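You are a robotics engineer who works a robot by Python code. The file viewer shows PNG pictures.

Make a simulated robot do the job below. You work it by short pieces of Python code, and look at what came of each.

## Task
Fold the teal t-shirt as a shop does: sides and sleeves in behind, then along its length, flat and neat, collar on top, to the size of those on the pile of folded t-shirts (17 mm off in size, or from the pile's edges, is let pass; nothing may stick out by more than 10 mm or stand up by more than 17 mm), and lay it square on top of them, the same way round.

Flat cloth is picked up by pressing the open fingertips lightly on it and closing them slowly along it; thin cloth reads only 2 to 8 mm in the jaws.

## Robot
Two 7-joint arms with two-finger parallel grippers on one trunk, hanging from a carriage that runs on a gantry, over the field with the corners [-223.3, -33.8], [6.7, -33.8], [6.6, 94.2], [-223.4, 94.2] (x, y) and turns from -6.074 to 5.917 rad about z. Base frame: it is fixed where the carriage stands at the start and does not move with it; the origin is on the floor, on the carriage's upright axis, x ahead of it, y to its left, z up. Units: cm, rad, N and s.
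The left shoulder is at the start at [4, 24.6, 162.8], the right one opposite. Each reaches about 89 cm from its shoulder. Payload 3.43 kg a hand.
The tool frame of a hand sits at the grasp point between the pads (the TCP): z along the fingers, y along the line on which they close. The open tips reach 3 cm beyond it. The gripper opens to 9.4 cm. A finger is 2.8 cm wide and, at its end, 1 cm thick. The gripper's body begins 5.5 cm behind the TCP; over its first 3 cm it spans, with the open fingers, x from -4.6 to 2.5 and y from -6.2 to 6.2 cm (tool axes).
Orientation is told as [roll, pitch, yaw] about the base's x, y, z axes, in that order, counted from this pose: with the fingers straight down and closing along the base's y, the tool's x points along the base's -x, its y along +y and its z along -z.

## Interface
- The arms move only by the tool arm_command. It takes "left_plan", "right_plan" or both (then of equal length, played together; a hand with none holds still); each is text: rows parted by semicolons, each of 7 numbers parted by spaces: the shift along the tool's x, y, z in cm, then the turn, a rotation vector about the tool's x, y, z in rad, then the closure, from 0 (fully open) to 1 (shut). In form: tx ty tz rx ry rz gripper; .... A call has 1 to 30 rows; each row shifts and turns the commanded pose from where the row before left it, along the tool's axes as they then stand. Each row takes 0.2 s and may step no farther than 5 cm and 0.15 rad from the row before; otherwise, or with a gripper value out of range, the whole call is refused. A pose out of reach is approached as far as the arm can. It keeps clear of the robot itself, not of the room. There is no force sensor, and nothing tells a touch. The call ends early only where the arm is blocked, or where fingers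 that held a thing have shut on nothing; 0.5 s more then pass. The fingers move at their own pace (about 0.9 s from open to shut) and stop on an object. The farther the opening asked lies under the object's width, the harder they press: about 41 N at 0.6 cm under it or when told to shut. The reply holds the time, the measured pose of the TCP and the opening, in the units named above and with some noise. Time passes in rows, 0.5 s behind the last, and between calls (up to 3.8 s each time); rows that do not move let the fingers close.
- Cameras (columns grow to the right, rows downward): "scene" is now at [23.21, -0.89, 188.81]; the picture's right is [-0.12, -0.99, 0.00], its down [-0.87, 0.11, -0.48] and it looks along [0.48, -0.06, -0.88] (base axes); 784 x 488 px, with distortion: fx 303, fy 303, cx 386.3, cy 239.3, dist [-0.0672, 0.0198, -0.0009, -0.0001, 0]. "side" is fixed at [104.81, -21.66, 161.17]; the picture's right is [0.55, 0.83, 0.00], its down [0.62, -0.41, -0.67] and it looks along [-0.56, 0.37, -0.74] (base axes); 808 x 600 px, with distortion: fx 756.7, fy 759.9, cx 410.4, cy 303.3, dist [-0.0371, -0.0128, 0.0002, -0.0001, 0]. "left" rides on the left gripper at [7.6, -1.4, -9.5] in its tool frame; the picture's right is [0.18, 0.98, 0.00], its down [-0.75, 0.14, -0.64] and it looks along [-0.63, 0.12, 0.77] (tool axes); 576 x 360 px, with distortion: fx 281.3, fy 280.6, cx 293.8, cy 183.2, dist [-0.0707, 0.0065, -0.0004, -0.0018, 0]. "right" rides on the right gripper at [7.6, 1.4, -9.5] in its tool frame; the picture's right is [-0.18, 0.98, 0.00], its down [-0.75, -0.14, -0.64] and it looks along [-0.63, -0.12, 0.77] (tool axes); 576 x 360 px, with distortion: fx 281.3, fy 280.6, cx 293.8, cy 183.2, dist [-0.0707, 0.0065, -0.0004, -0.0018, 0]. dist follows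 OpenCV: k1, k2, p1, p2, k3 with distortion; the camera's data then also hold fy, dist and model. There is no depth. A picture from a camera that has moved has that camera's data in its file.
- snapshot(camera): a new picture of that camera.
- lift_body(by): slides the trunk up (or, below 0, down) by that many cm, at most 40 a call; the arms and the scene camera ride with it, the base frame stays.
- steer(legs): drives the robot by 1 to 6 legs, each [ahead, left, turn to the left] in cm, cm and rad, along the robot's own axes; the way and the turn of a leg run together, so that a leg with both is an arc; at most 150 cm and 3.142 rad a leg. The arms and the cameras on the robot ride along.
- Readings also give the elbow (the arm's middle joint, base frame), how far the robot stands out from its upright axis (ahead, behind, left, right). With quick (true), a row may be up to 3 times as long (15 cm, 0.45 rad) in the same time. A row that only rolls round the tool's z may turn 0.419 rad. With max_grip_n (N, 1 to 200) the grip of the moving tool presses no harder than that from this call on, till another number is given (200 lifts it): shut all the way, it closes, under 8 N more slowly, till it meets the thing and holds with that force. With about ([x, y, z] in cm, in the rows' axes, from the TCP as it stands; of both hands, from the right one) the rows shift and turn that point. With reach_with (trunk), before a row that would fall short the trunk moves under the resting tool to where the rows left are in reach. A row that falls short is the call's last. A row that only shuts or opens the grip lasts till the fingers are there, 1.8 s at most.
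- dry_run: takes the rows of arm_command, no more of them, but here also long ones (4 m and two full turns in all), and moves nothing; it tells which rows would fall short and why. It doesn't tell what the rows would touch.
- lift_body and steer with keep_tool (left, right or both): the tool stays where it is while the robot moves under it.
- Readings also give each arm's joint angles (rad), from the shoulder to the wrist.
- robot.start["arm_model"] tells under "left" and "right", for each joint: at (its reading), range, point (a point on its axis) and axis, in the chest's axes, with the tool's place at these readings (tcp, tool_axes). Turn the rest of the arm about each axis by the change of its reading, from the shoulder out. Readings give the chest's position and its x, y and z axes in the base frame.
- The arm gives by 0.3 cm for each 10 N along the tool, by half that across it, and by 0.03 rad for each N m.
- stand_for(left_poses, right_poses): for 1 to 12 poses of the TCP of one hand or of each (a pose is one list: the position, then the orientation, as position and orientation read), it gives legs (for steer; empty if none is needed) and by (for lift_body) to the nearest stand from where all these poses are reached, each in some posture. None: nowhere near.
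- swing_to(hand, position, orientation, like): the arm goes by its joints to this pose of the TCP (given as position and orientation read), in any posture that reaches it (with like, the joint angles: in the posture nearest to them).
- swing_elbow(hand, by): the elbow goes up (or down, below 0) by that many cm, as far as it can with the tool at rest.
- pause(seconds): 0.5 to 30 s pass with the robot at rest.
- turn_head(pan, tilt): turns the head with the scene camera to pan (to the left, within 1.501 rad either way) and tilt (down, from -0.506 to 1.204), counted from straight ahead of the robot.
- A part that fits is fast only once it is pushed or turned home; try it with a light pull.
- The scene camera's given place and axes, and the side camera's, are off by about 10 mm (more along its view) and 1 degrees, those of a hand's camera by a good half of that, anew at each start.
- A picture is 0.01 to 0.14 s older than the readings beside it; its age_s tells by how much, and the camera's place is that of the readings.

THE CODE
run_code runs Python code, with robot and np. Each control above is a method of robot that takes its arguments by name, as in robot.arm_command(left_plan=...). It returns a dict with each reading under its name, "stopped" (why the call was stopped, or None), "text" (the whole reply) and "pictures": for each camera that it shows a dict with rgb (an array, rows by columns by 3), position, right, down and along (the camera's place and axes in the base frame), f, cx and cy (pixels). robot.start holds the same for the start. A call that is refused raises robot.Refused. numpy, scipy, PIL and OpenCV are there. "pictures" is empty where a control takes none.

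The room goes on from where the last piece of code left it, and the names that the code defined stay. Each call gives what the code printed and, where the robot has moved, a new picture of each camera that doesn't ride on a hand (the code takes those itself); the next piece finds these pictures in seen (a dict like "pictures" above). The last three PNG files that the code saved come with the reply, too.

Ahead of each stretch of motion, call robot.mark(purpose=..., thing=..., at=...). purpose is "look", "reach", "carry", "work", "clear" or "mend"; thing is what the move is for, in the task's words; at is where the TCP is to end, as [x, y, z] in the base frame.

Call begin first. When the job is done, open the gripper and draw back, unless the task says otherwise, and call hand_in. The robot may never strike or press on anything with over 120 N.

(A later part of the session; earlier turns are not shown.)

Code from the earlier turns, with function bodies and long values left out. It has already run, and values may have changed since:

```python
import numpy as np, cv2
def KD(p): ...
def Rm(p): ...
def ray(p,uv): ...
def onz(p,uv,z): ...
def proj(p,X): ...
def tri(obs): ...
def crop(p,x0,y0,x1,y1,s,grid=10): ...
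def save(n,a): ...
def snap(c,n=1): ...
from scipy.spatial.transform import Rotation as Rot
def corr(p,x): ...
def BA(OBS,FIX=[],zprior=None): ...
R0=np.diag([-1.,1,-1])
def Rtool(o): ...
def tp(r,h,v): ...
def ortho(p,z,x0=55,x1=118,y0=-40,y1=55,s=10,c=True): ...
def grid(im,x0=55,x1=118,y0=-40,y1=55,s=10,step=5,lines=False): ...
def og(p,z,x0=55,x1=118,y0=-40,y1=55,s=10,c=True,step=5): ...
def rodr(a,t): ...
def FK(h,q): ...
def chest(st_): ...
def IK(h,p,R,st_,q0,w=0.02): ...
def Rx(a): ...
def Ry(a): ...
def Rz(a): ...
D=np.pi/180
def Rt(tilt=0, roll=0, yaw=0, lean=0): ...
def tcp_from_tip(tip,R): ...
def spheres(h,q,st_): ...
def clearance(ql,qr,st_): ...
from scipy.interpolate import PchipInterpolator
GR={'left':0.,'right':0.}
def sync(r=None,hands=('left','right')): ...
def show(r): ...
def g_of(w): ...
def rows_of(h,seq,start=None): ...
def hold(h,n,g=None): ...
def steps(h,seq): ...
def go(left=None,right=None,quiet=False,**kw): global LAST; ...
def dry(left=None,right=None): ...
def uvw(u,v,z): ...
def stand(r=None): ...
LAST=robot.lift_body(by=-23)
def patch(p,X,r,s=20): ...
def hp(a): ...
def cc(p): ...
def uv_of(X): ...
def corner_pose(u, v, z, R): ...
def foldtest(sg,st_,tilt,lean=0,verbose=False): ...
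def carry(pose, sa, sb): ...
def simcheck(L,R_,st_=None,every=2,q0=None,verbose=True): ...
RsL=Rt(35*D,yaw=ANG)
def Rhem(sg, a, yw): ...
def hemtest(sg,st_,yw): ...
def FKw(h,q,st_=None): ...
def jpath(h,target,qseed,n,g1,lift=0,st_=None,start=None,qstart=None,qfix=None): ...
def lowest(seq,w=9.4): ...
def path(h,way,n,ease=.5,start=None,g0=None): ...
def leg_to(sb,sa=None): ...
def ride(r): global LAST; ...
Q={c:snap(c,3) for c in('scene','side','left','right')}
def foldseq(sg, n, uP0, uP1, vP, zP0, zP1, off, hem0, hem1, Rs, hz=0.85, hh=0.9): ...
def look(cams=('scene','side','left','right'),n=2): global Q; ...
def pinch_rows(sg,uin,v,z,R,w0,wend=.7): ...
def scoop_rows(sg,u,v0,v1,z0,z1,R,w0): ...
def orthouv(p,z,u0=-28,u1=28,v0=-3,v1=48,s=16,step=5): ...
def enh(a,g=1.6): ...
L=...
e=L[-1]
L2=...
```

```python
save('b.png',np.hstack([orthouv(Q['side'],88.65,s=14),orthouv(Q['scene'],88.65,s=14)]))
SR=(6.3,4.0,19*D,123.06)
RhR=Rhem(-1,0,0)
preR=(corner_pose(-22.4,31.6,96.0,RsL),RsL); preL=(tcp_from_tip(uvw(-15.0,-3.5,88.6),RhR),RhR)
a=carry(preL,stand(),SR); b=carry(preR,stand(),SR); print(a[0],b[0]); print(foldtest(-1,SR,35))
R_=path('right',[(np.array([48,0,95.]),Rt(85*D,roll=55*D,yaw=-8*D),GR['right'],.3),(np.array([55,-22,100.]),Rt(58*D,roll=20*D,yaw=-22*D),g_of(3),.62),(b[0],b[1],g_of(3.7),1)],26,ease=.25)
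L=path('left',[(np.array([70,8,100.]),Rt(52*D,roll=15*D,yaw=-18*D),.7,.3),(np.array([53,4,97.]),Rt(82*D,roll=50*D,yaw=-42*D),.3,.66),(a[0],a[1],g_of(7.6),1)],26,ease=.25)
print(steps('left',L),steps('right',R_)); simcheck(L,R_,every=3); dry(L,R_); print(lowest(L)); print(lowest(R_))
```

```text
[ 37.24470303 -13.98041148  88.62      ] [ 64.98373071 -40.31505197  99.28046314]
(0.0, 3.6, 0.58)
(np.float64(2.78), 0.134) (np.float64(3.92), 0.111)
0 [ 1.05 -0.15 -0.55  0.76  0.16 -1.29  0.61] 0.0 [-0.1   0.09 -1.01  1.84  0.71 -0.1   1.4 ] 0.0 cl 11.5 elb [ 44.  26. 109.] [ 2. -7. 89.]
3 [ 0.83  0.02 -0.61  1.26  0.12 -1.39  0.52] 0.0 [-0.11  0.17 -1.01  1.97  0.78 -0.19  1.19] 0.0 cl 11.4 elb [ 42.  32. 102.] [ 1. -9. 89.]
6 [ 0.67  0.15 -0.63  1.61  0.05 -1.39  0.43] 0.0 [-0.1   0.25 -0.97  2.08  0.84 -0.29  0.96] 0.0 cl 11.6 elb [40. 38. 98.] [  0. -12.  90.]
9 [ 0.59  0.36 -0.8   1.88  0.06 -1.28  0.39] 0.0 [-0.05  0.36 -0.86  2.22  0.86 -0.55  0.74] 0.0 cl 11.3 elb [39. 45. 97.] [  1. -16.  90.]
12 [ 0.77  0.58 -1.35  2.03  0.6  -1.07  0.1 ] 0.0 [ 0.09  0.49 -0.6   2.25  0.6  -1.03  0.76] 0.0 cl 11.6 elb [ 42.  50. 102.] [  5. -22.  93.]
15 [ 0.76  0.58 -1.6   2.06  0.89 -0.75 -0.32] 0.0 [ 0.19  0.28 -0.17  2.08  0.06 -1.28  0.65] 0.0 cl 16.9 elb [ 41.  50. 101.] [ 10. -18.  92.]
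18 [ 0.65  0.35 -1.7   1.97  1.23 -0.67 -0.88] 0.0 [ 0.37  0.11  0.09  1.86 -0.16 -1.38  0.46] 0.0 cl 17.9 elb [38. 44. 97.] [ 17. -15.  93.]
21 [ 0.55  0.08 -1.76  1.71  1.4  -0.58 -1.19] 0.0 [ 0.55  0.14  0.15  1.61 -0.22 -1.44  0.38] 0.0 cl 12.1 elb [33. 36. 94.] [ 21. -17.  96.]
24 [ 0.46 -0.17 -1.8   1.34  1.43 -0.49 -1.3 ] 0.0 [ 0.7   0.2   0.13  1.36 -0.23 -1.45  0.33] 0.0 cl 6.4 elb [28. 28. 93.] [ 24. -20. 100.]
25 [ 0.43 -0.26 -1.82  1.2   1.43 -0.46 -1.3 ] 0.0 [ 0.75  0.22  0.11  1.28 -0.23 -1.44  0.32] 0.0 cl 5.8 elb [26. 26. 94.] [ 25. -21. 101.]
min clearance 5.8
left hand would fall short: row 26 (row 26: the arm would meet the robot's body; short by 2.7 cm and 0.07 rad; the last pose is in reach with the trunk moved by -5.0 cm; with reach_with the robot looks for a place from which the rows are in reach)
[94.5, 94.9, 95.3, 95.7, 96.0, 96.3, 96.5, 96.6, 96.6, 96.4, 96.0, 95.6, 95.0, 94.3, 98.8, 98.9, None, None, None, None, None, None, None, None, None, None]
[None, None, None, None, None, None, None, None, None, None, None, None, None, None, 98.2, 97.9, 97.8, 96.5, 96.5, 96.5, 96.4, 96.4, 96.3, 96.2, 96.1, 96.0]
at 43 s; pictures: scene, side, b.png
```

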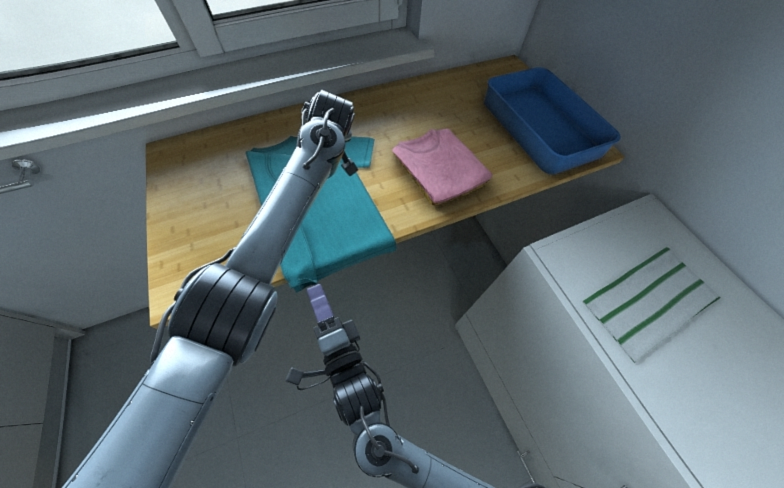

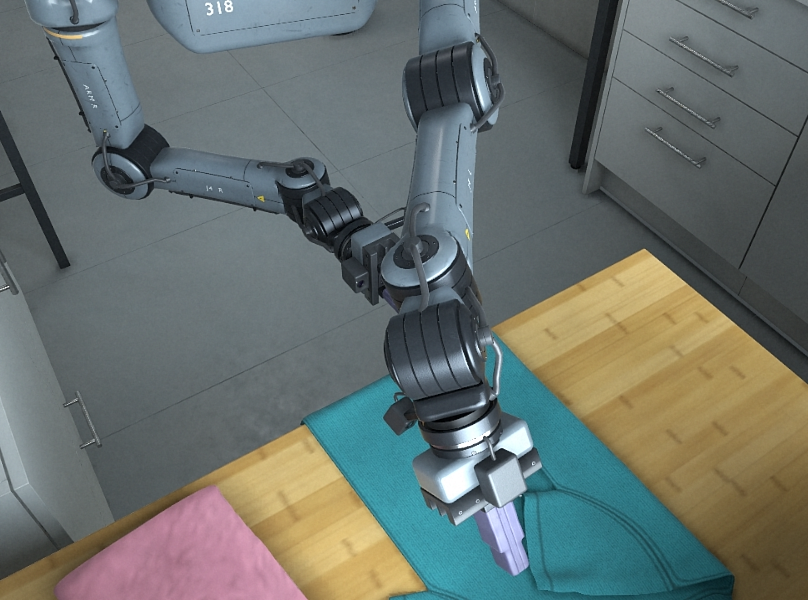

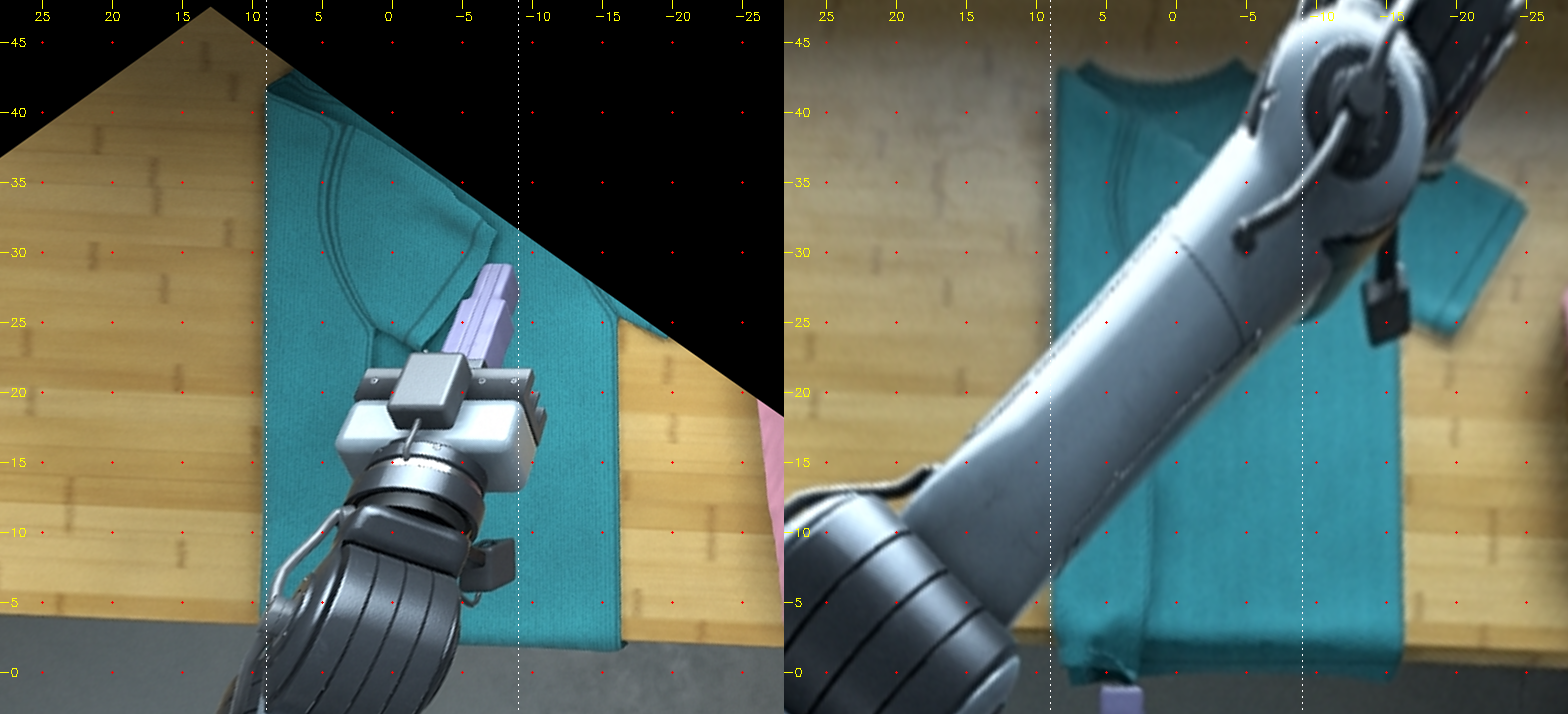

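```python
SR=(6.3,3.5,17*D,123.06)
for u in(-21.3,-10,2.5):
    print(IK('right',corner_pose(u,31.7,90,RsL),RsL,SR,np.array([1.2,0,0,.6,0,-1,0.]))[:2])
preL=(tcp_from_tip(uvw(-13.0,-2.8,88.6),RhR),RhR)
a=carry(preL,stand(),SR); b=carry(preR,stand(),SR); print(a[0],b[0])
R_=path('right',[(np.array([48,0,95.]),Rt(85*D,roll=55*D,yaw=-8*D),GR['right'],.3),(np.array([55,-21,100.]),Rt(58*D,roll=20*D,yaw=-22*D),g_of(3),.62),(b[0],b[1],g_of(3.7),1)],26,ease=.25)
L=path('left',[(np.array([70,8,100.]),Rt(55*D,roll=15*D,yaw=-24*D),.7,.3),(np.array([53,3,96.]),Rt(85*D,roll=52*D,yaw=-48*D),.3,.66),(a[0],a[1],g_of(7.6),1)],26,ease=.25)
print(steps('left',L),steps('right',R_)); simcheck(L,R_,every=5); dry(L,R_); print(lowest(L))
```

```text
(array([ 0.73336319,  0.12071949,  0.04922199,  1.15785494,  0.11507486,
       -1.29097961,  0.03345025]), np.float64(2.386730098298119e-05))
(array([ 0.83219304,  0.01945906, -0.16836553,  1.00378797,  0.26891542,
       -1.246063  ,  0.11359838]), np.float64(2.307533603650098e-05))
(array([ 1.06109557, -0.13653947, -0.35005056,  0.58233119,  0.21420411,
       -1.10802072,  0.39133875]), np.float64(0.0008661024710144064))
[ 40.22974623 -11.08866871  88.62      ] [ 67.25614669 -37.81120804  99.28046314]
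(np.float64(2.54), 0.136) (np.float64(3.76), 0.111)
0 [ 1.04 -0.15 -0.55  0.78  0.16 -1.28  0.61] 0.0 [-0.1   0.09 -1.01  1.84  0.71 -0.1   1.4 ] 0.0 cl 11.4 elb [ 44.  26. 109.] [ 2. -7. 89.]
5 [ 0.68  0.12 -0.58  1.53  0.03 -1.34  0.43] 0.0 [-0.1   0.22 -0.98  2.05  0.82 -0.26  1.04] 0.0 cl 12.1 elb [40. 36. 98.] [  0. -11.  89.]
10 [ 0.51  0.44 -0.83  1.96  0.13 -1.07  0.22] 0.0 [-0.01  0.4  -0.8   2.26  0.85 -0.71  0.68] 0.0 cl 11.0 elb [37. 48. 96.] [  2. -18.  91.]
15 [ 0.46  0.57 -1.25  2.03  0.57 -0.53 -0.4 ] 0.0 [ 0.2   0.29 -0.23  2.09  0.17 -1.29  0.59] 0.0 cl 15.4 elb [35. 52. 97.] [ 10. -18.  92.]
20 [ 0.34  0.21 -1.45  1.83  1.05 -0.43 -1.17] 0.0 [ 0.5   0.11  0.09  1.69 -0.11 -1.42  0.33] 0.0 cl 14.8 elb [29. 41. 91.] [ 20. -16.  95.]
25 [ 0.27 -0.16 -1.55  1.35  1.27 -0.24 -1.44] 0.0 [ 0.79  0.18  0.06  1.23 -0.14 -1.42  0.26] 0.0 cl 7.8 elb [23. 30. 91.] [ 27. -20. 102.]
min clearance 7.8
every row is in reach
[94.5, 95.0, 95.4, 95.8, 96.1, 96.4, 96.6, 96.7, 96.2, 96.4, 95.9, 95.3, 94.6, 93.7, 98.3, 98.2, None, None, None, None, None, None, None, None, None, None]
at 43 s; pictures: scene, side
```

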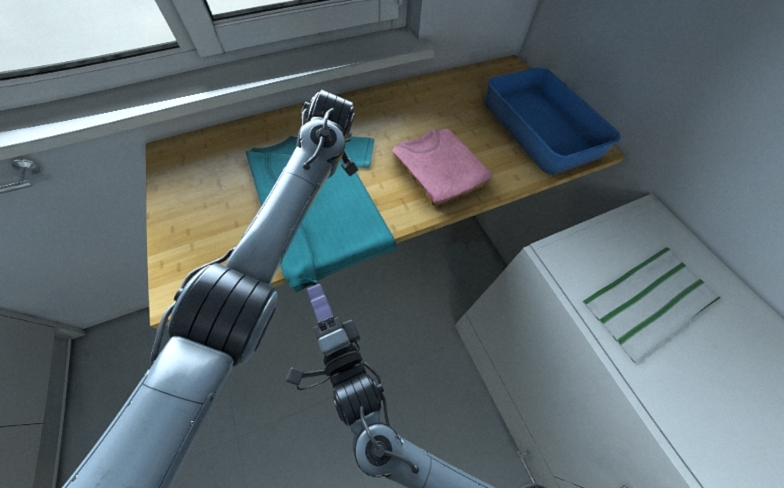

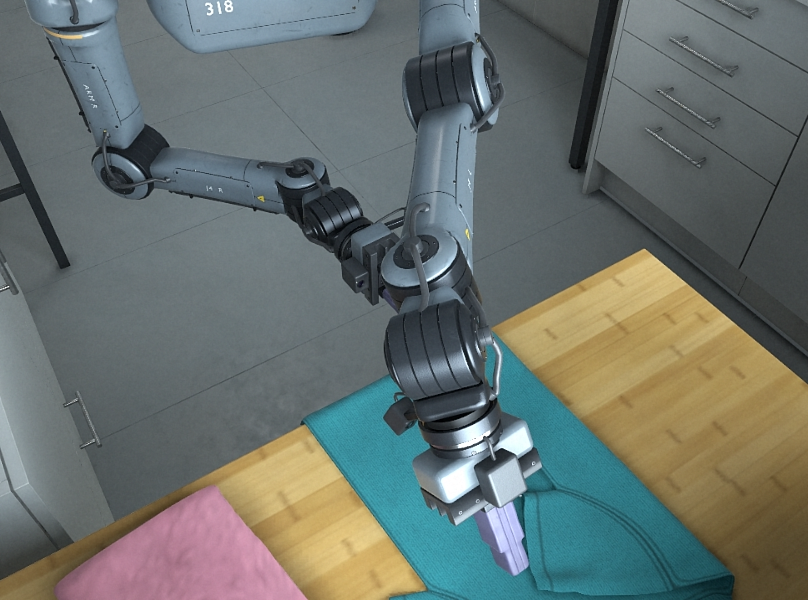

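```python
robot.mark(purpose='reach',thing='teal t-shirt, right sleeve and hem corner',at=[float(x) for x in preR[0]])
r=go(L,R_)
if not r['stopped']:
    ride(robot.steer(legs=[leg_to(SR)]))
look(n=3); save('b.png',np.hstack([orthouv(Q['side'],88.65,s=14),orthouv(Q['scene'],88.65,s=14)]))
save('c.png',enh(orthouv(Q['right'],88.65,-28,12,18,46,30,2)))
```

```text
t 49.8 stopped None base [6.33, 18.2, -0.279] chest [6.3, 18.07, 122.99]
  left [40.26, -11.02, 88.46] [1.567, 0.0, -2.101] w 7.49 q [0.478, -0.175, -1.813, 1.285, 1.459, -0.497, -1.307] elb [28.3, 28.2, 93.5]
  right [67.23, -37.77, 99.32] [-0.003, -0.613, -0.529] w 3.69 q [0.789, 0.197, 0.058, 1.232, -0.239, -1.421, 0.351] elb [26.4, -20.3, 101.8]
  err left [ 0.03  0.07 -0.16] 0.004
  err right [-0.03  0.04  0.04] 0.003
t 51.8 stopped None base [6.17, 3.56, 0.301] chest [6.32, 3.47, 122.99]
  left [50.62, -2.48, 88.44] [1.567, 0.0, -1.527] w 7.49 q [0.478, -0.175, -1.812, 1.286, 1.459, -0.496, -1.307] elb [19.3, 23.9, 93.5]
  right [87.8, -10.31, 99.32] [-0.003, -0.613, 0.047] w 3.69 q [0.789, 0.197, 0.056, 1.232, -0.237, -1.421, 0.351] elb [44.0, -17.8, 101.8]
at 52 s; pictures: scene, side, a.png, b.png, c.png
```

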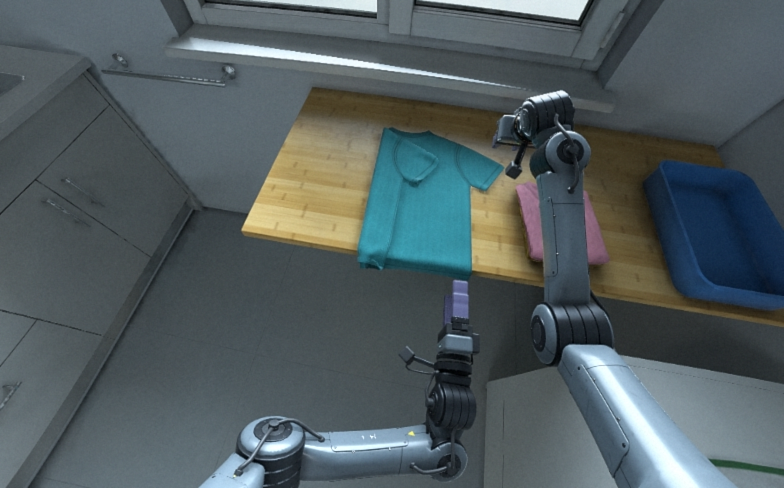

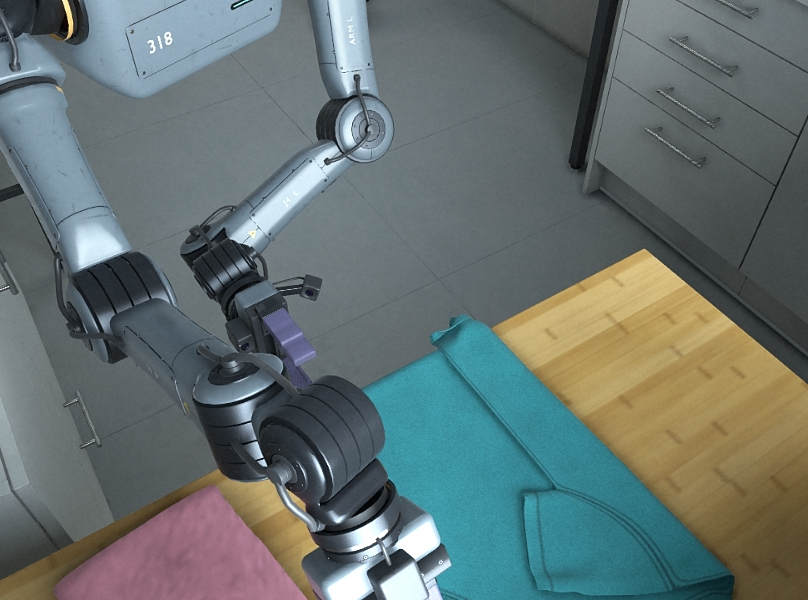

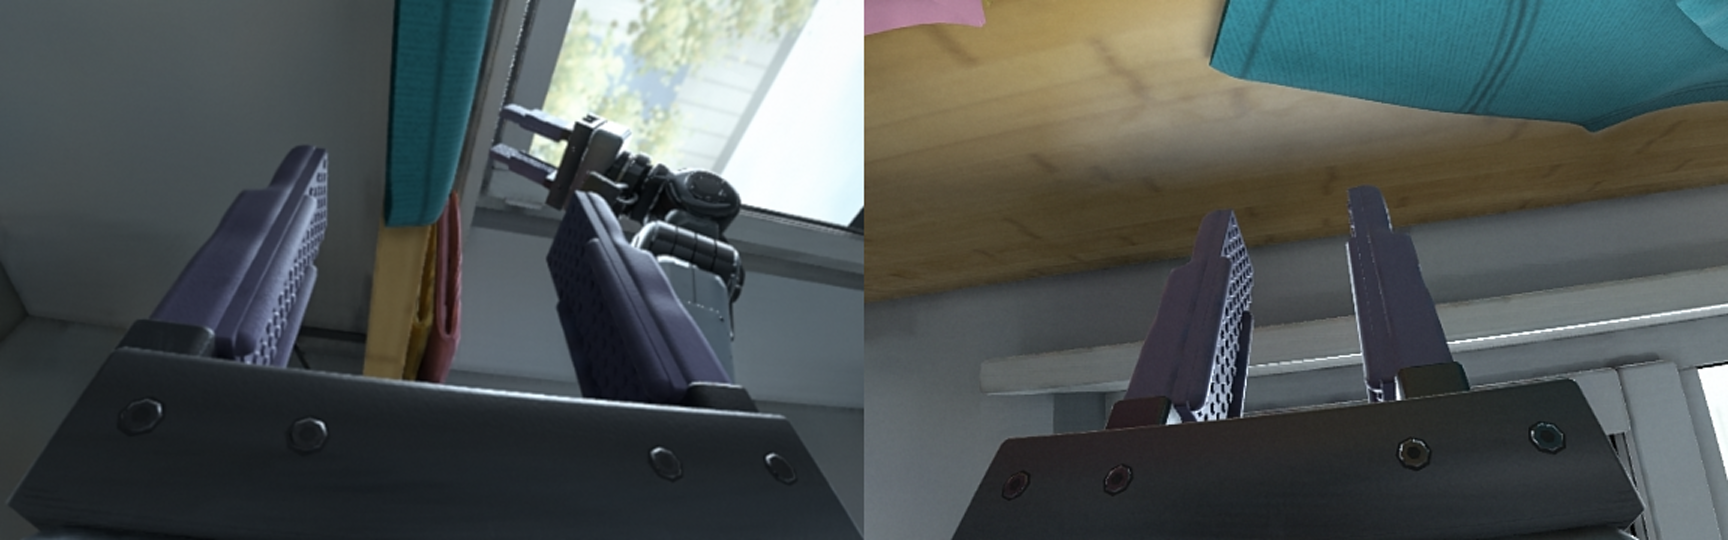

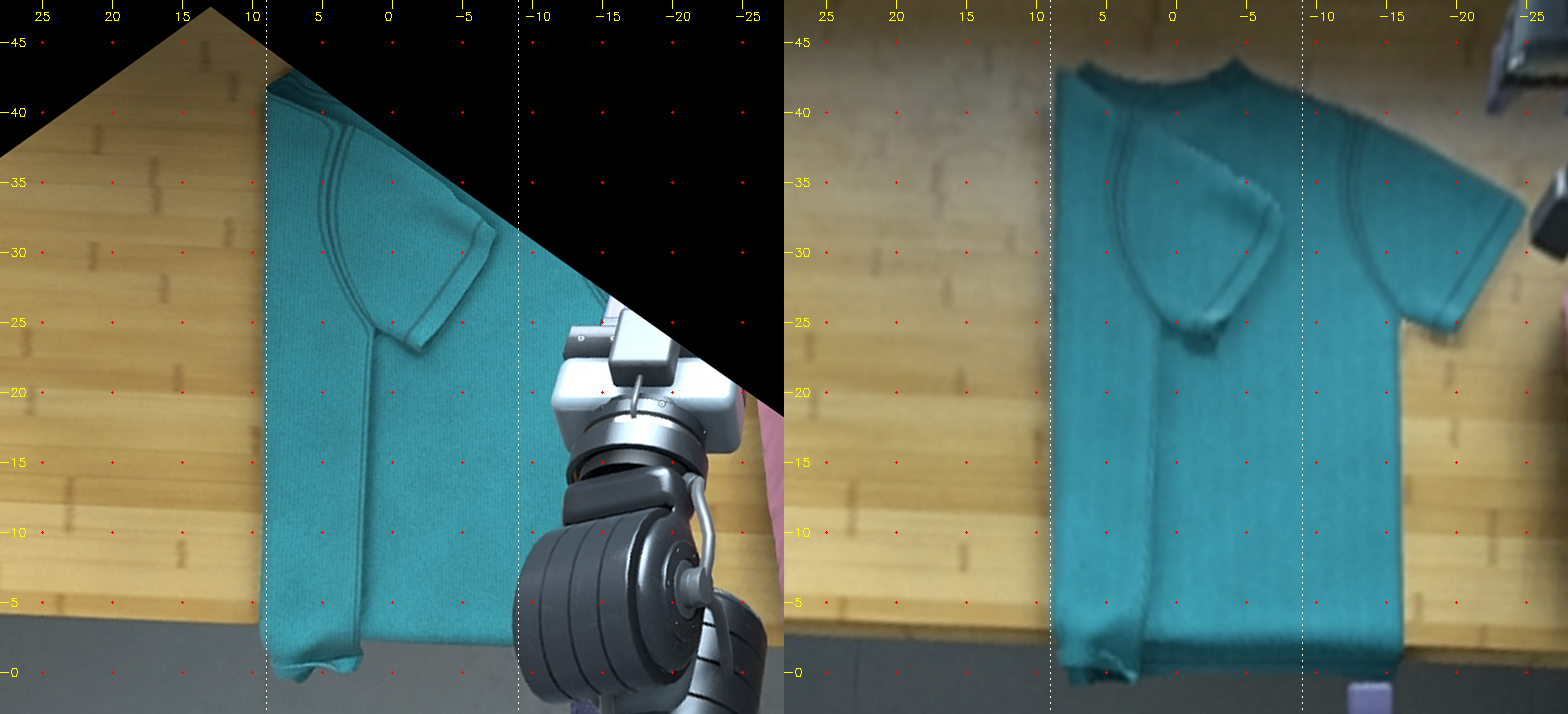

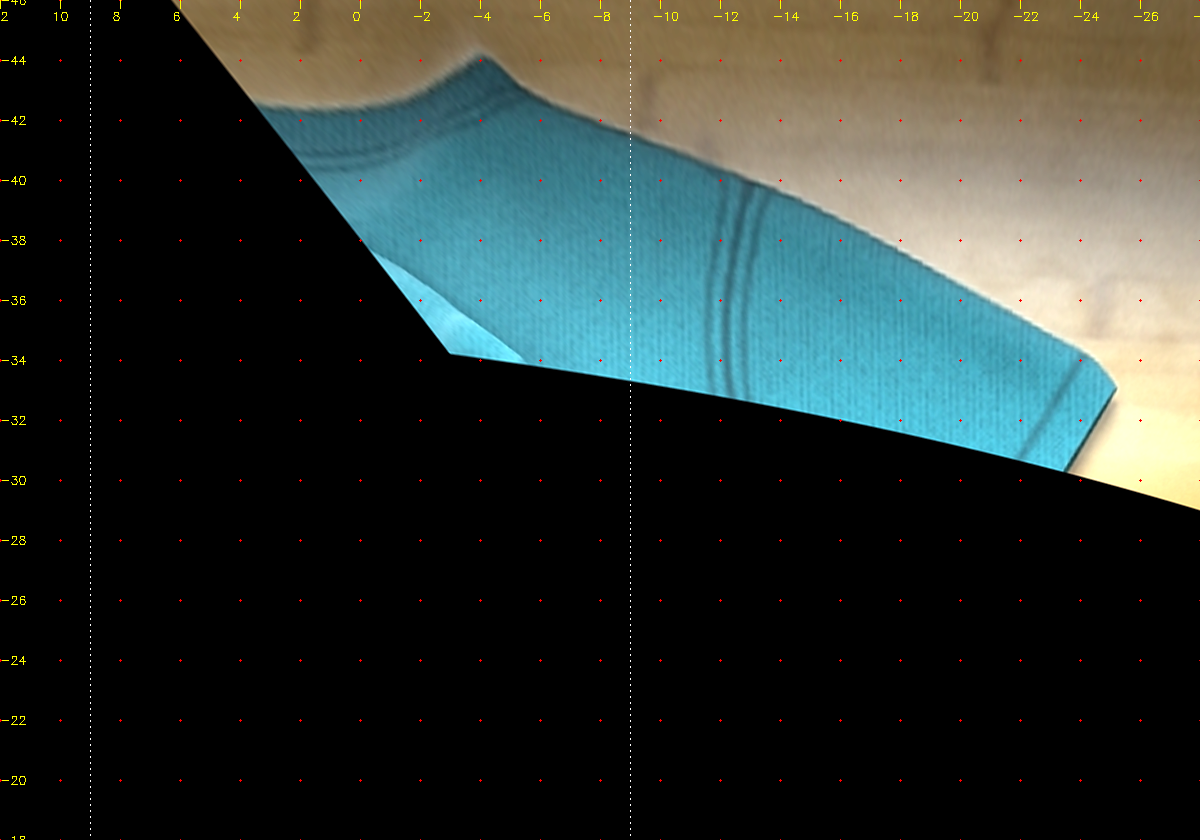

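```python
print(tri([(cc(Q['scene']),(470,280)),(cc(Q['left']),(257,150))]))
R_=path('right',[(corner_pose(-22.0,31.8,88.45,RsL),RsL,GR['right'])],8)
L=path('left',[(tcp_from_tip(uvw(-14.7,-1.0,88.6),RhR),RhR,GR['left']),(tcp_from_tip(uvw(-14.9,1.85,88.6),RhR),RhR,GR['left'])],8)
def foldseq2(sg,n,uP0,uP1,vP,zP0,zP1,hem0,hem1,Rs,hz=0.85,hh=0.8):
    F=[];N=[]; r=(uP0-uP1)/2
    sp=PchipInterpolator([0,.2,.4,.5,.6,.8,1],[[0,0],[.16,.46],[.39,.90],[.5,1.0],[.61,.86],[.81,.43],[1,0]])
    for i in range(1,n+1):
        t=i/n; s=t-.25*np.sin(2*np.pi*t)/(2*np.pi); a=np.pi*s; k,h=sp(min(s,1))
        F.append((corner_pose(sg*(uP0+(uP1-uP0)*k),vP,zP0+(zP1-zP0)*s+hz*r*h,Rs),Rs,1))
        R2=Rhem(sg,a,0); k2=(k+(1-np.cos(a))/2)/2; u,v,z=np.array(hem0)+(np.array(hem1)-hem0)*np.array([k2,s,s])
        N.append((tcp_from_tip(uvw(sg*u,v,z+hh*(hem0[0]-hem1[0])/2*(h+np.sin(a))/2),R2),R2,1))
    return F,N
F,N=foldseq2(-1,27,20.55,-2.2,31.8,88.6,90.7,(14.9,1.5,88.65),(3.7,1.5,89.6),RsL)
dry([L[-1]]+N,[R_[-1]]+F); simcheck([L[-1]]+N,[R_[-1]]+F,every=9)
robot.mark(purpose='reach',thing='teal t-shirt, right sleeve and hem corner',at=[float(x) for x in R_[-1][0]])
go(L,R_); print(tp(LAST,'right',(1.4,0,3)),tp(LAST,'left',(0,0,3)))
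look()
```

```text
(array([57.16127299, -5.70460065, 86.4220116 ]), [array([-0.8, -0.6]), array([-0.6,  3.4])])
left hand would fall short: row 1, 2, 3, 4 (row 1: the arm would meet the robot's body; short by 4.1 cm and 0.0 rad; another posture of the arm reaches the last pose; with reach_with the robot looks for a place from which the rows are in reach)
0 [ 0.51 -0.26 -1.74  1.1   1.32 -0.49 -1.19] 0.0 [ 0.72  0.21  0.01  1.13 -0.19 -1.25  0.36] 0.0 cl 6.7 elb [21. 21. 95.] [ 43. -18. 100.]
9 [ 0.43 -0.16 -1.56  1.37  1.27 -0.4  -0.48] 0.0 [ 0.85  0.14 -0.12  1.15 -0.13 -1.4   0.42] 0.0 cl 6.7 elb [19. 24. 93.] [ 45. -15. 103.]
18 [ 0.26 -0.03 -1.32  1.59  1.07 -0.27  0.66] 0.0 [ 0.98  0.04 -0.31  0.96 -0.04 -1.36  0.52] 0.0 cl 7.8 elb [13. 27. 91.] [ 46. -10. 106.]
27 [ 0.11 -0.01 -1.13  1.6   0.88 -0.12  1.57] 0.0 [ 1.06 -0.08 -0.42  0.64  0.04 -1.15  0.59] 0.0 cl 11.2 elb [ 9. 27. 89.] [ 46.  -6. 109.]
min clearance 6.2
t 52.7 stopped None base [6.17, 3.55, 0.301] chest [6.34, 3.43, 122.99]
  left [50.68, -2.63, 88.46] [1.567, 0.0, -1.527] w 7.49 q [0.476, -0.178, -1.812, 1.281, 1.457, -0.496, -1.306] elb [19.3, 23.8, 93.5]
  right [87.83, -10.32, 98.04] [-0.003, -0.613, 0.047] w 3.69 q [0.773, 0.199, 0.051, 1.222, -0.232, -1.393, 0.353] elb [43.69, -18.0, 101.4]
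  err left [-4.66  1.69 -0.14] 0.004
  err right [-0.16 -0.29  6.33] 0.004
[ 88.41064907 -10.30169932  94.7807805 ] [53.67710169 -2.49865397 88.44861105]
at 53 s; pictures: scene, side, a.png
```

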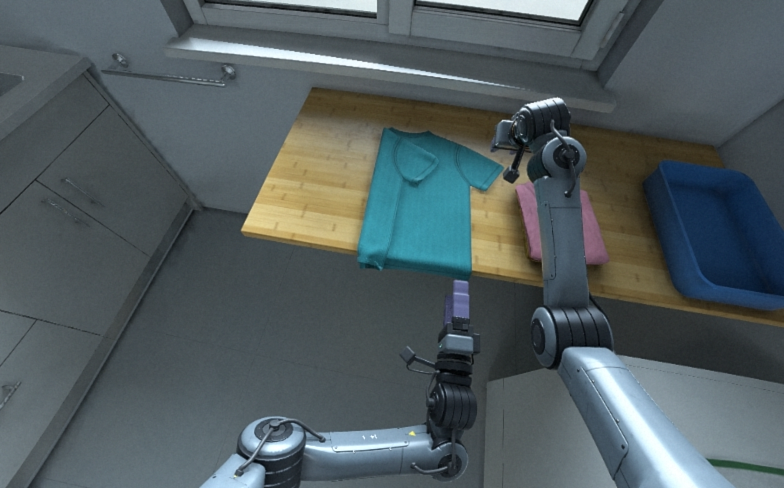

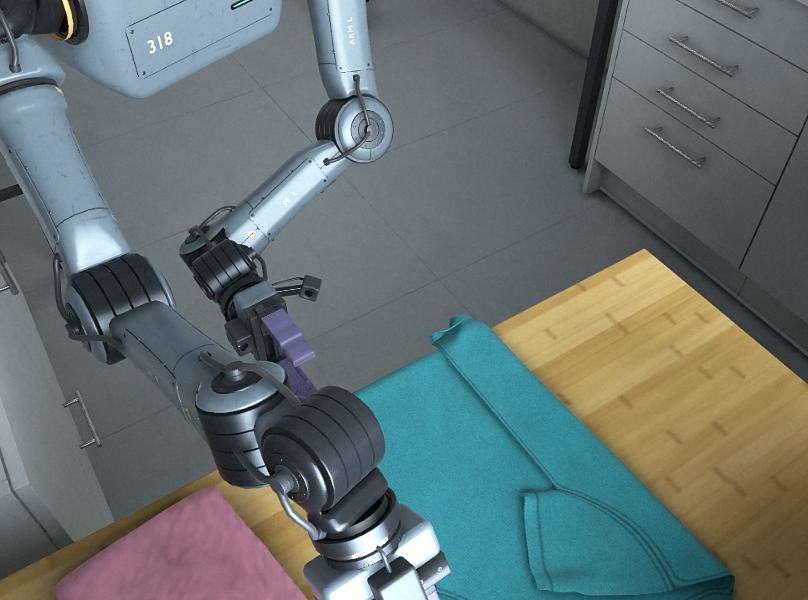

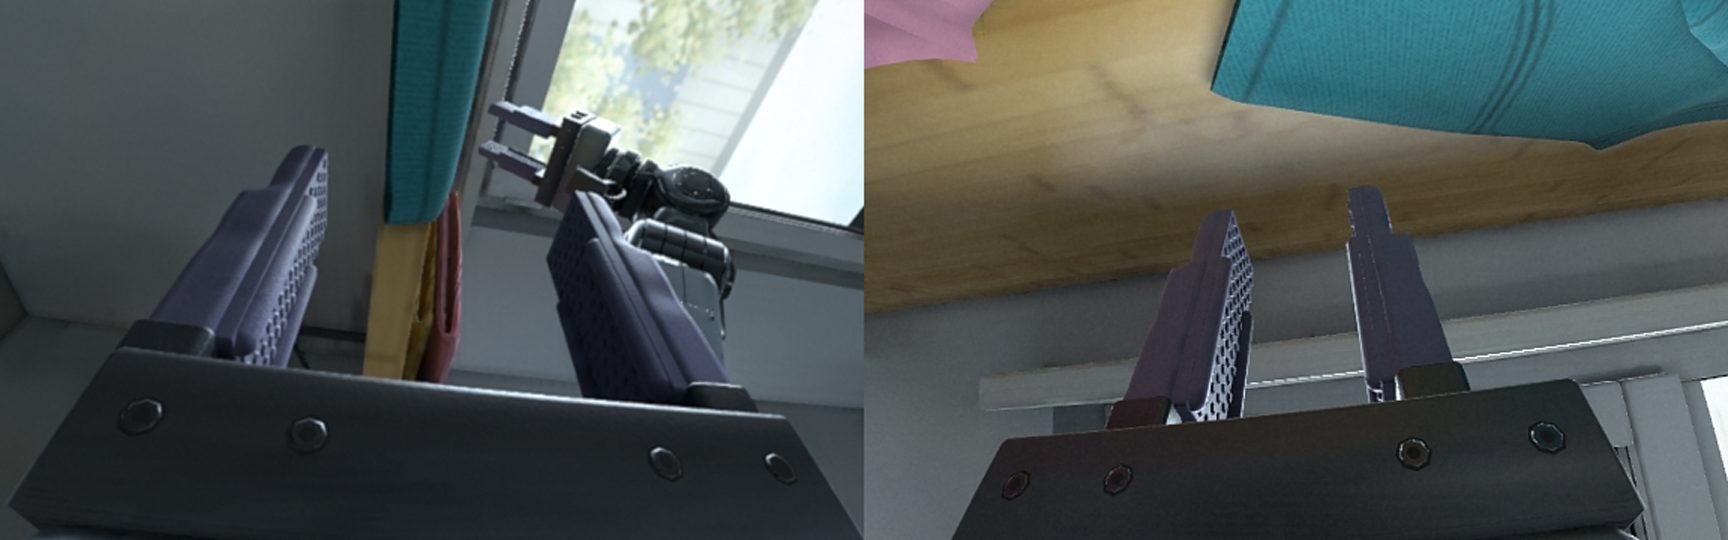

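```python
print(LAST['text'][:600])
sync()
def dry(left=None,right=None,say=True):
    S={h:s for h,s in(('left',left),('right',right)) if s is not None}; n=max(len(s) for s in S.values())
    for h in S: S[h]=list(S[h])+[S[h][-1]]*(n-len(S[h]))
    if n>30:
        idx=np.unique(np.linspace(0,n-1,30).round().astype(int)); S={h:[S[h][i] for i in idx] for h in S}
    t=robot.dry_run(**{h+'_plan':rows_of(h,S[h]) for h in S})['text']
    if say: print(t)
    return t.startswith('every row is in reach')
YW=10*D
def foldseq2(sg,n,uP0,uP1,vP,zP0,zP1,hem0,hem1,Rs,hz=0.85,hh=0.8):
    F=[];N=[]; r=(uP0-uP1)/2
    sp=PchipInterpolator([0,.2,.4,.5,.6,.8,1],[[0,0],[.16,.46],[.39,.90],[.5,1.0],[.61,.86],[.81,.43],[1,0]])
    for i in range(1,n+1):
        t=i/n; s=t-.25*np.sin(2*np.pi*t)/(2*np.pi); a=np.pi*s; k,h=sp(min(s,1))
        F.append((corner_pose(sg*(uP0+(uP1-uP0)*k),vP,zP0+(zP1-zP0)*s+hz*r*h,Rs),Rs,1))
        R2=Rhem(sg,a,YW); k2=(k+(1-np.cos(a))/2)/2; u,v,z=np.array(hem0)+(np.array(hem1)-hem0)*np.array([k2,s,s])
        N.append((tcp_from_tip(uvw(sg*u,v,z+hh*(hem0[0]-hem1[0])/2*(h+np.sin(a))/2),R2),R2,1))
    return F,N
RhR=Rhem(-1,0,YW); print(RhR[:,2])
R_=path('right',[(corner_pose(-22.0,31.8,88.45,RsL),RsL,GR['right'])],8)
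L=path('left',[(tcp_from_tip(uvw(-14.2,-1.0,88.6),RhR),RhR,GR['left']),(tcp_from_tip(uvw(-15.0,1.75,88.6),RhR),RhR,GR['left'])],8)
F,N=foldseq2(-1,27,20.55,-2.2,31.8,88.6,90.7,(15.0,1.45,88.65),(3.6,1.45,89.6),RsL)
dry(L,R_); dry(L+N,R_+F); simcheck(L+N,R_+F,every=7); print(tp(dict(left_position=L[-1][0],left_orientation=Rot.from_matrix(L[-1][1]@R0).as_euler('xyz')),'left',(1.4,0,3)))
```

```text
t: 52.7
left_position: [50.68, -2.63, 88.46]
left_orientation: [1.567, 0.0, -1.527]
left_grip_width: 7.49
left_joint angles: [0.476, -0.178, -1.812, 1.281, 1.457, -0.496, -1.306]
left_elbow: [19.3, 23.8, 93.5]
left hand out of reach, approached as far as the arm can: row 2 (row 2: the arm would meet the robot's body; short by 0.6 cm and 0.0 rad)
right_position: [87.83, -10.32, 98.04]
right_orientation: [-0.003, -0.613, 0.047]
right_grip_width: 3.69
right_joint angles: [0.773, 0.199, 0.051, 1.222, -0.232, -1.393, 0.353]
right_elbow: [43.69, -18.0, 101.4]
left joints allow a turn about the tool'
[ 9.91330578e-01 -1.31391341e-01 -1.11022302e-16]
every row is in reach
every row is in reach
0 [ 0.48 -0.16 -1.81  1.3   1.44 -0.49 -1.3 ] 0.0 [ 0.77  0.2   0.05  1.22 -0.23 -1.38  0.35] 0.0 cl 8.3 elb [19. 24. 93.] [ 44. -18. 101.]
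7 [ 0.59 -0.11 -1.78  1.29  1.18 -0.49 -1.11] 0.0 [ 0.72  0.21  0.01  1.13 -0.2  -1.25  0.37] 0.0 cl 8.2 elb [22. 27. 95.] [ 43. -19. 100.]
14 [ 0.49 -0.1  -1.66  1.33  1.2  -0.3  -0.55] 0.0 [ 0.81  0.16 -0.08  1.16 -0.15 -1.37  0.41] 0.0 cl 9.2 elb [20. 27. 93.] [ 44. -16. 102.]
21 [ 0.35 -0.1  -1.47  1.39  1.22 -0.13  0.23] 0.0 [ 0.95  0.09 -0.22  1.08 -0.09 -1.44  0.48] 0.0 cl 7.7 elb [16. 26. 92.] [ 46. -12. 106.]
28 [ 0.19 -0.13 -1.27  1.42  1.16 -0.05  1.03] 0.0 [ 1.    0.   -0.36  0.86 -0.01 -1.29  0.55] 0.0 cl 8.8 elb [12. 23. 91.] [ 46.  -9. 107.]
34 [ 0.09 -0.15 -1.14  1.47  1.07 -0.06  1.52] 0.0 [ 1.06 -0.08 -0.42  0.64  0.03 -1.15  0.59] 0.0 cl 10.5 elb [ 9. 22. 90.] [ 46.  -6. 109.]
min clearance 7.7
[58.42356127 -2.90361759 88.6       ]
at 53 s; pictures: scene, side
```

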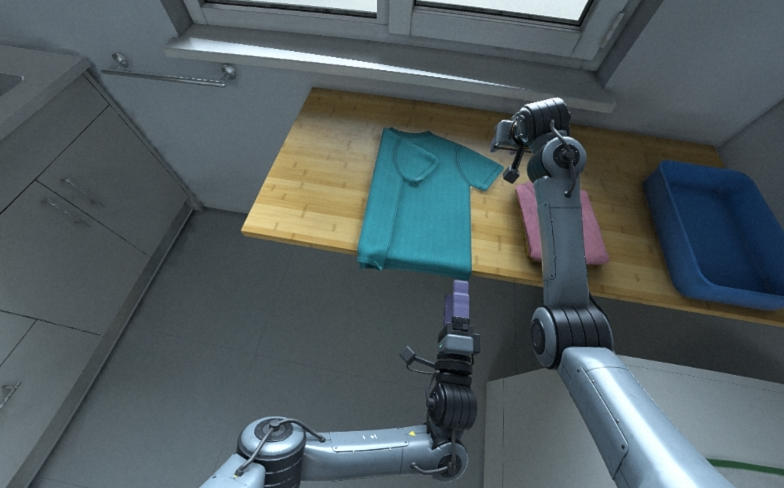

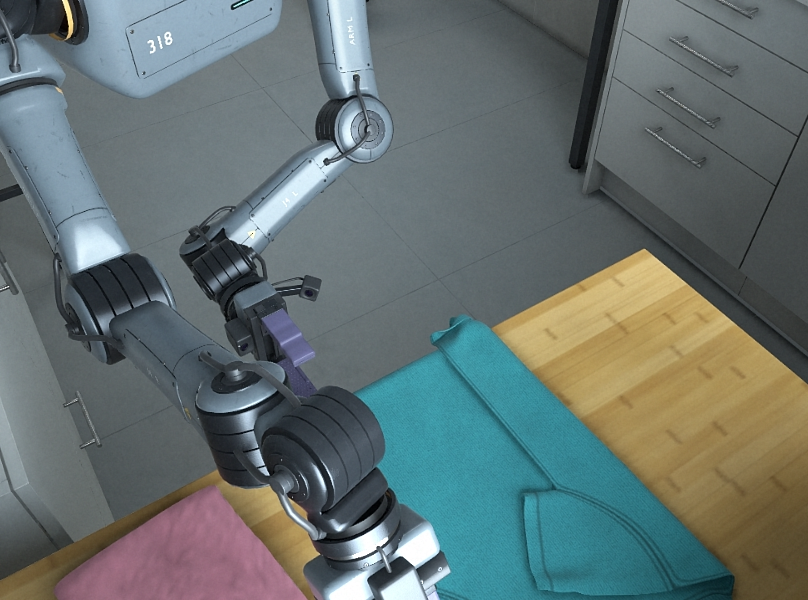

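```python
_go=go
def go(left=None,right=None,check=True,**kw):
    if check and not dry(left,right,say=False):
        dry(left,right); raise RuntimeError('not in reach')
    r=_go(left,right,**kw)
    if 'out of reach' in r['text']: print([l for l in r['text'].split('\n') if 'out of reach' in l]); sync()
    return r
go(L,R_); print(tp(LAST,'right',(1.4,0,3)),tp(LAST,'left',(0,0,3)))
look()
```

```text
t 54.8 stopped None base [6.17, 3.55, 0.301] chest [6.36, 3.42, 123.01]
  left [55.38, -3.91, 88.61] [1.573, 0.0, -1.7] w 7.49 q [0.508, -0.11, -1.67, 1.299, 1.119, -0.401, -1.176] elb [20.1, 26.3, 93.7]
  right [88.09, -10.05, 91.99] [-0.005, -0.616, 0.047] w 3.69 q [0.721, 0.211, 0.003, 1.138, -0.195, -1.251, 0.365] elb [42.6, -18.6, 100.2]
  err left [ 0.11 -0.01  0.01] 0.003
  err right [ 0.1  -0.02  0.28] 0.007
[ 88.68068135 -10.03723404  88.73255736] [58.35498721 -4.29653254 88.61661101]
at 55 s; pictures: scene, side, a.png
```

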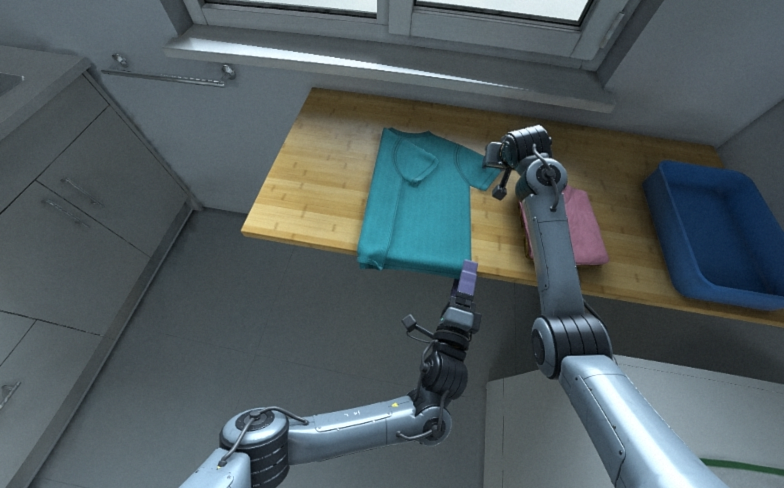

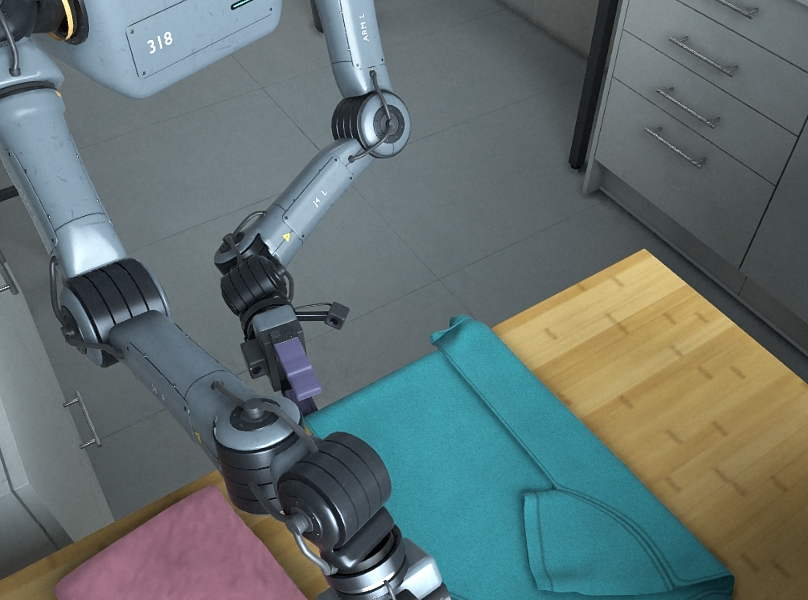

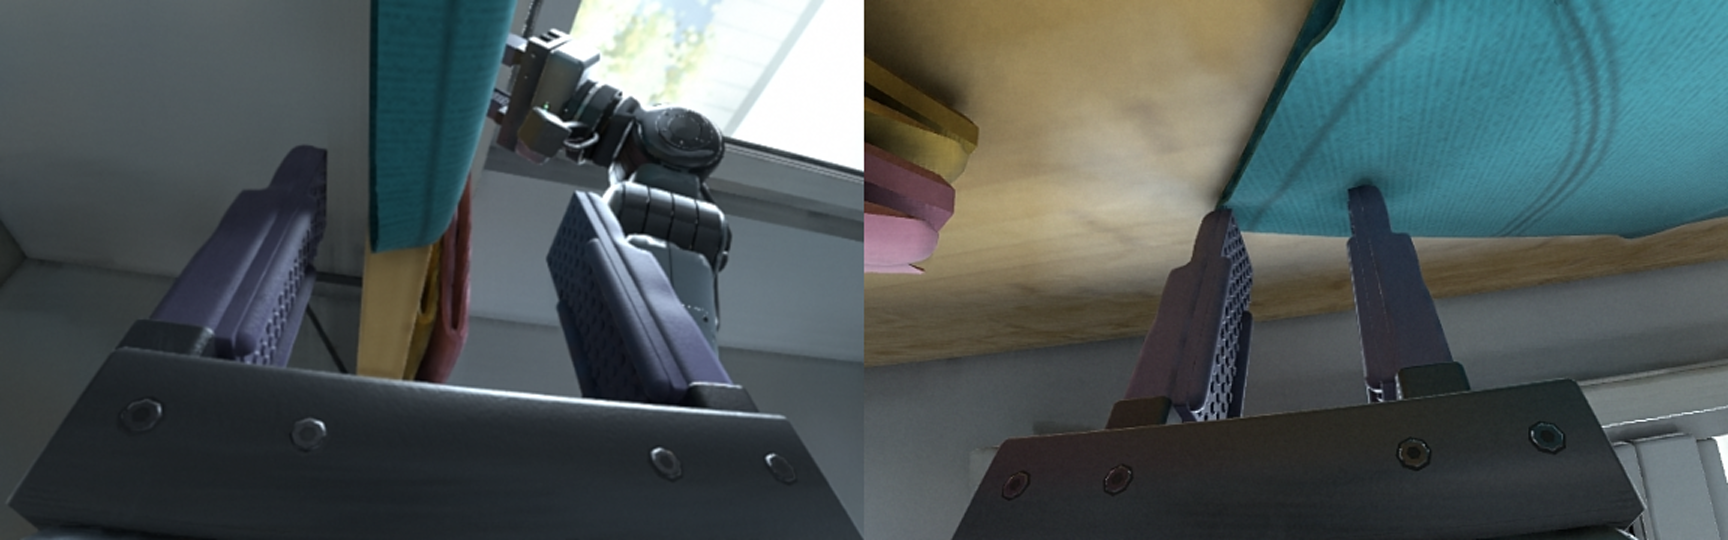

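```python
robot.mark(purpose='work',thing='teal t-shirt, right side',at=[float(x) for x in corner_pose(-20.55,31.8,88.47,RsL)])
go(scoop_rows(-1,15.0,1.62,1.3,88.6,88.6,RhR,7.5),pinch_rows(-1,20.15,31.8,88.47,RsL,3.7))
look(); save('b.png',np.hstack([orthouv(Q['side'],88.65,s=14),orthouv(Q['scene'],88.65,s=14)]))
```

```text
t 57.7 stopped None base [6.17, 3.55, 0.301] chest [6.39, 3.41, 123.0]
  left [54.89, -3.94, 88.62] [1.576, -0.002, -1.702] w 0.29 q [0.501, -0.105, -1.677, 1.312, 1.129, -0.394, -1.185] elb [19.9, 26.4, 93.6]
  right [88.05, -8.67, 92.0] [0.0, -0.614, 0.042] w 0.26 q [0.73, 0.199, -0.023, 1.129, -0.175, -1.255, 0.375] elb [42.8, -18.0, 100.3]
  err left [ 0.07 -0.02  0.02] 0.006
  err right [ 0.13 -0.14  0.27] 0.003
at 58 s; pictures: scene, side, a.png, b.png
```

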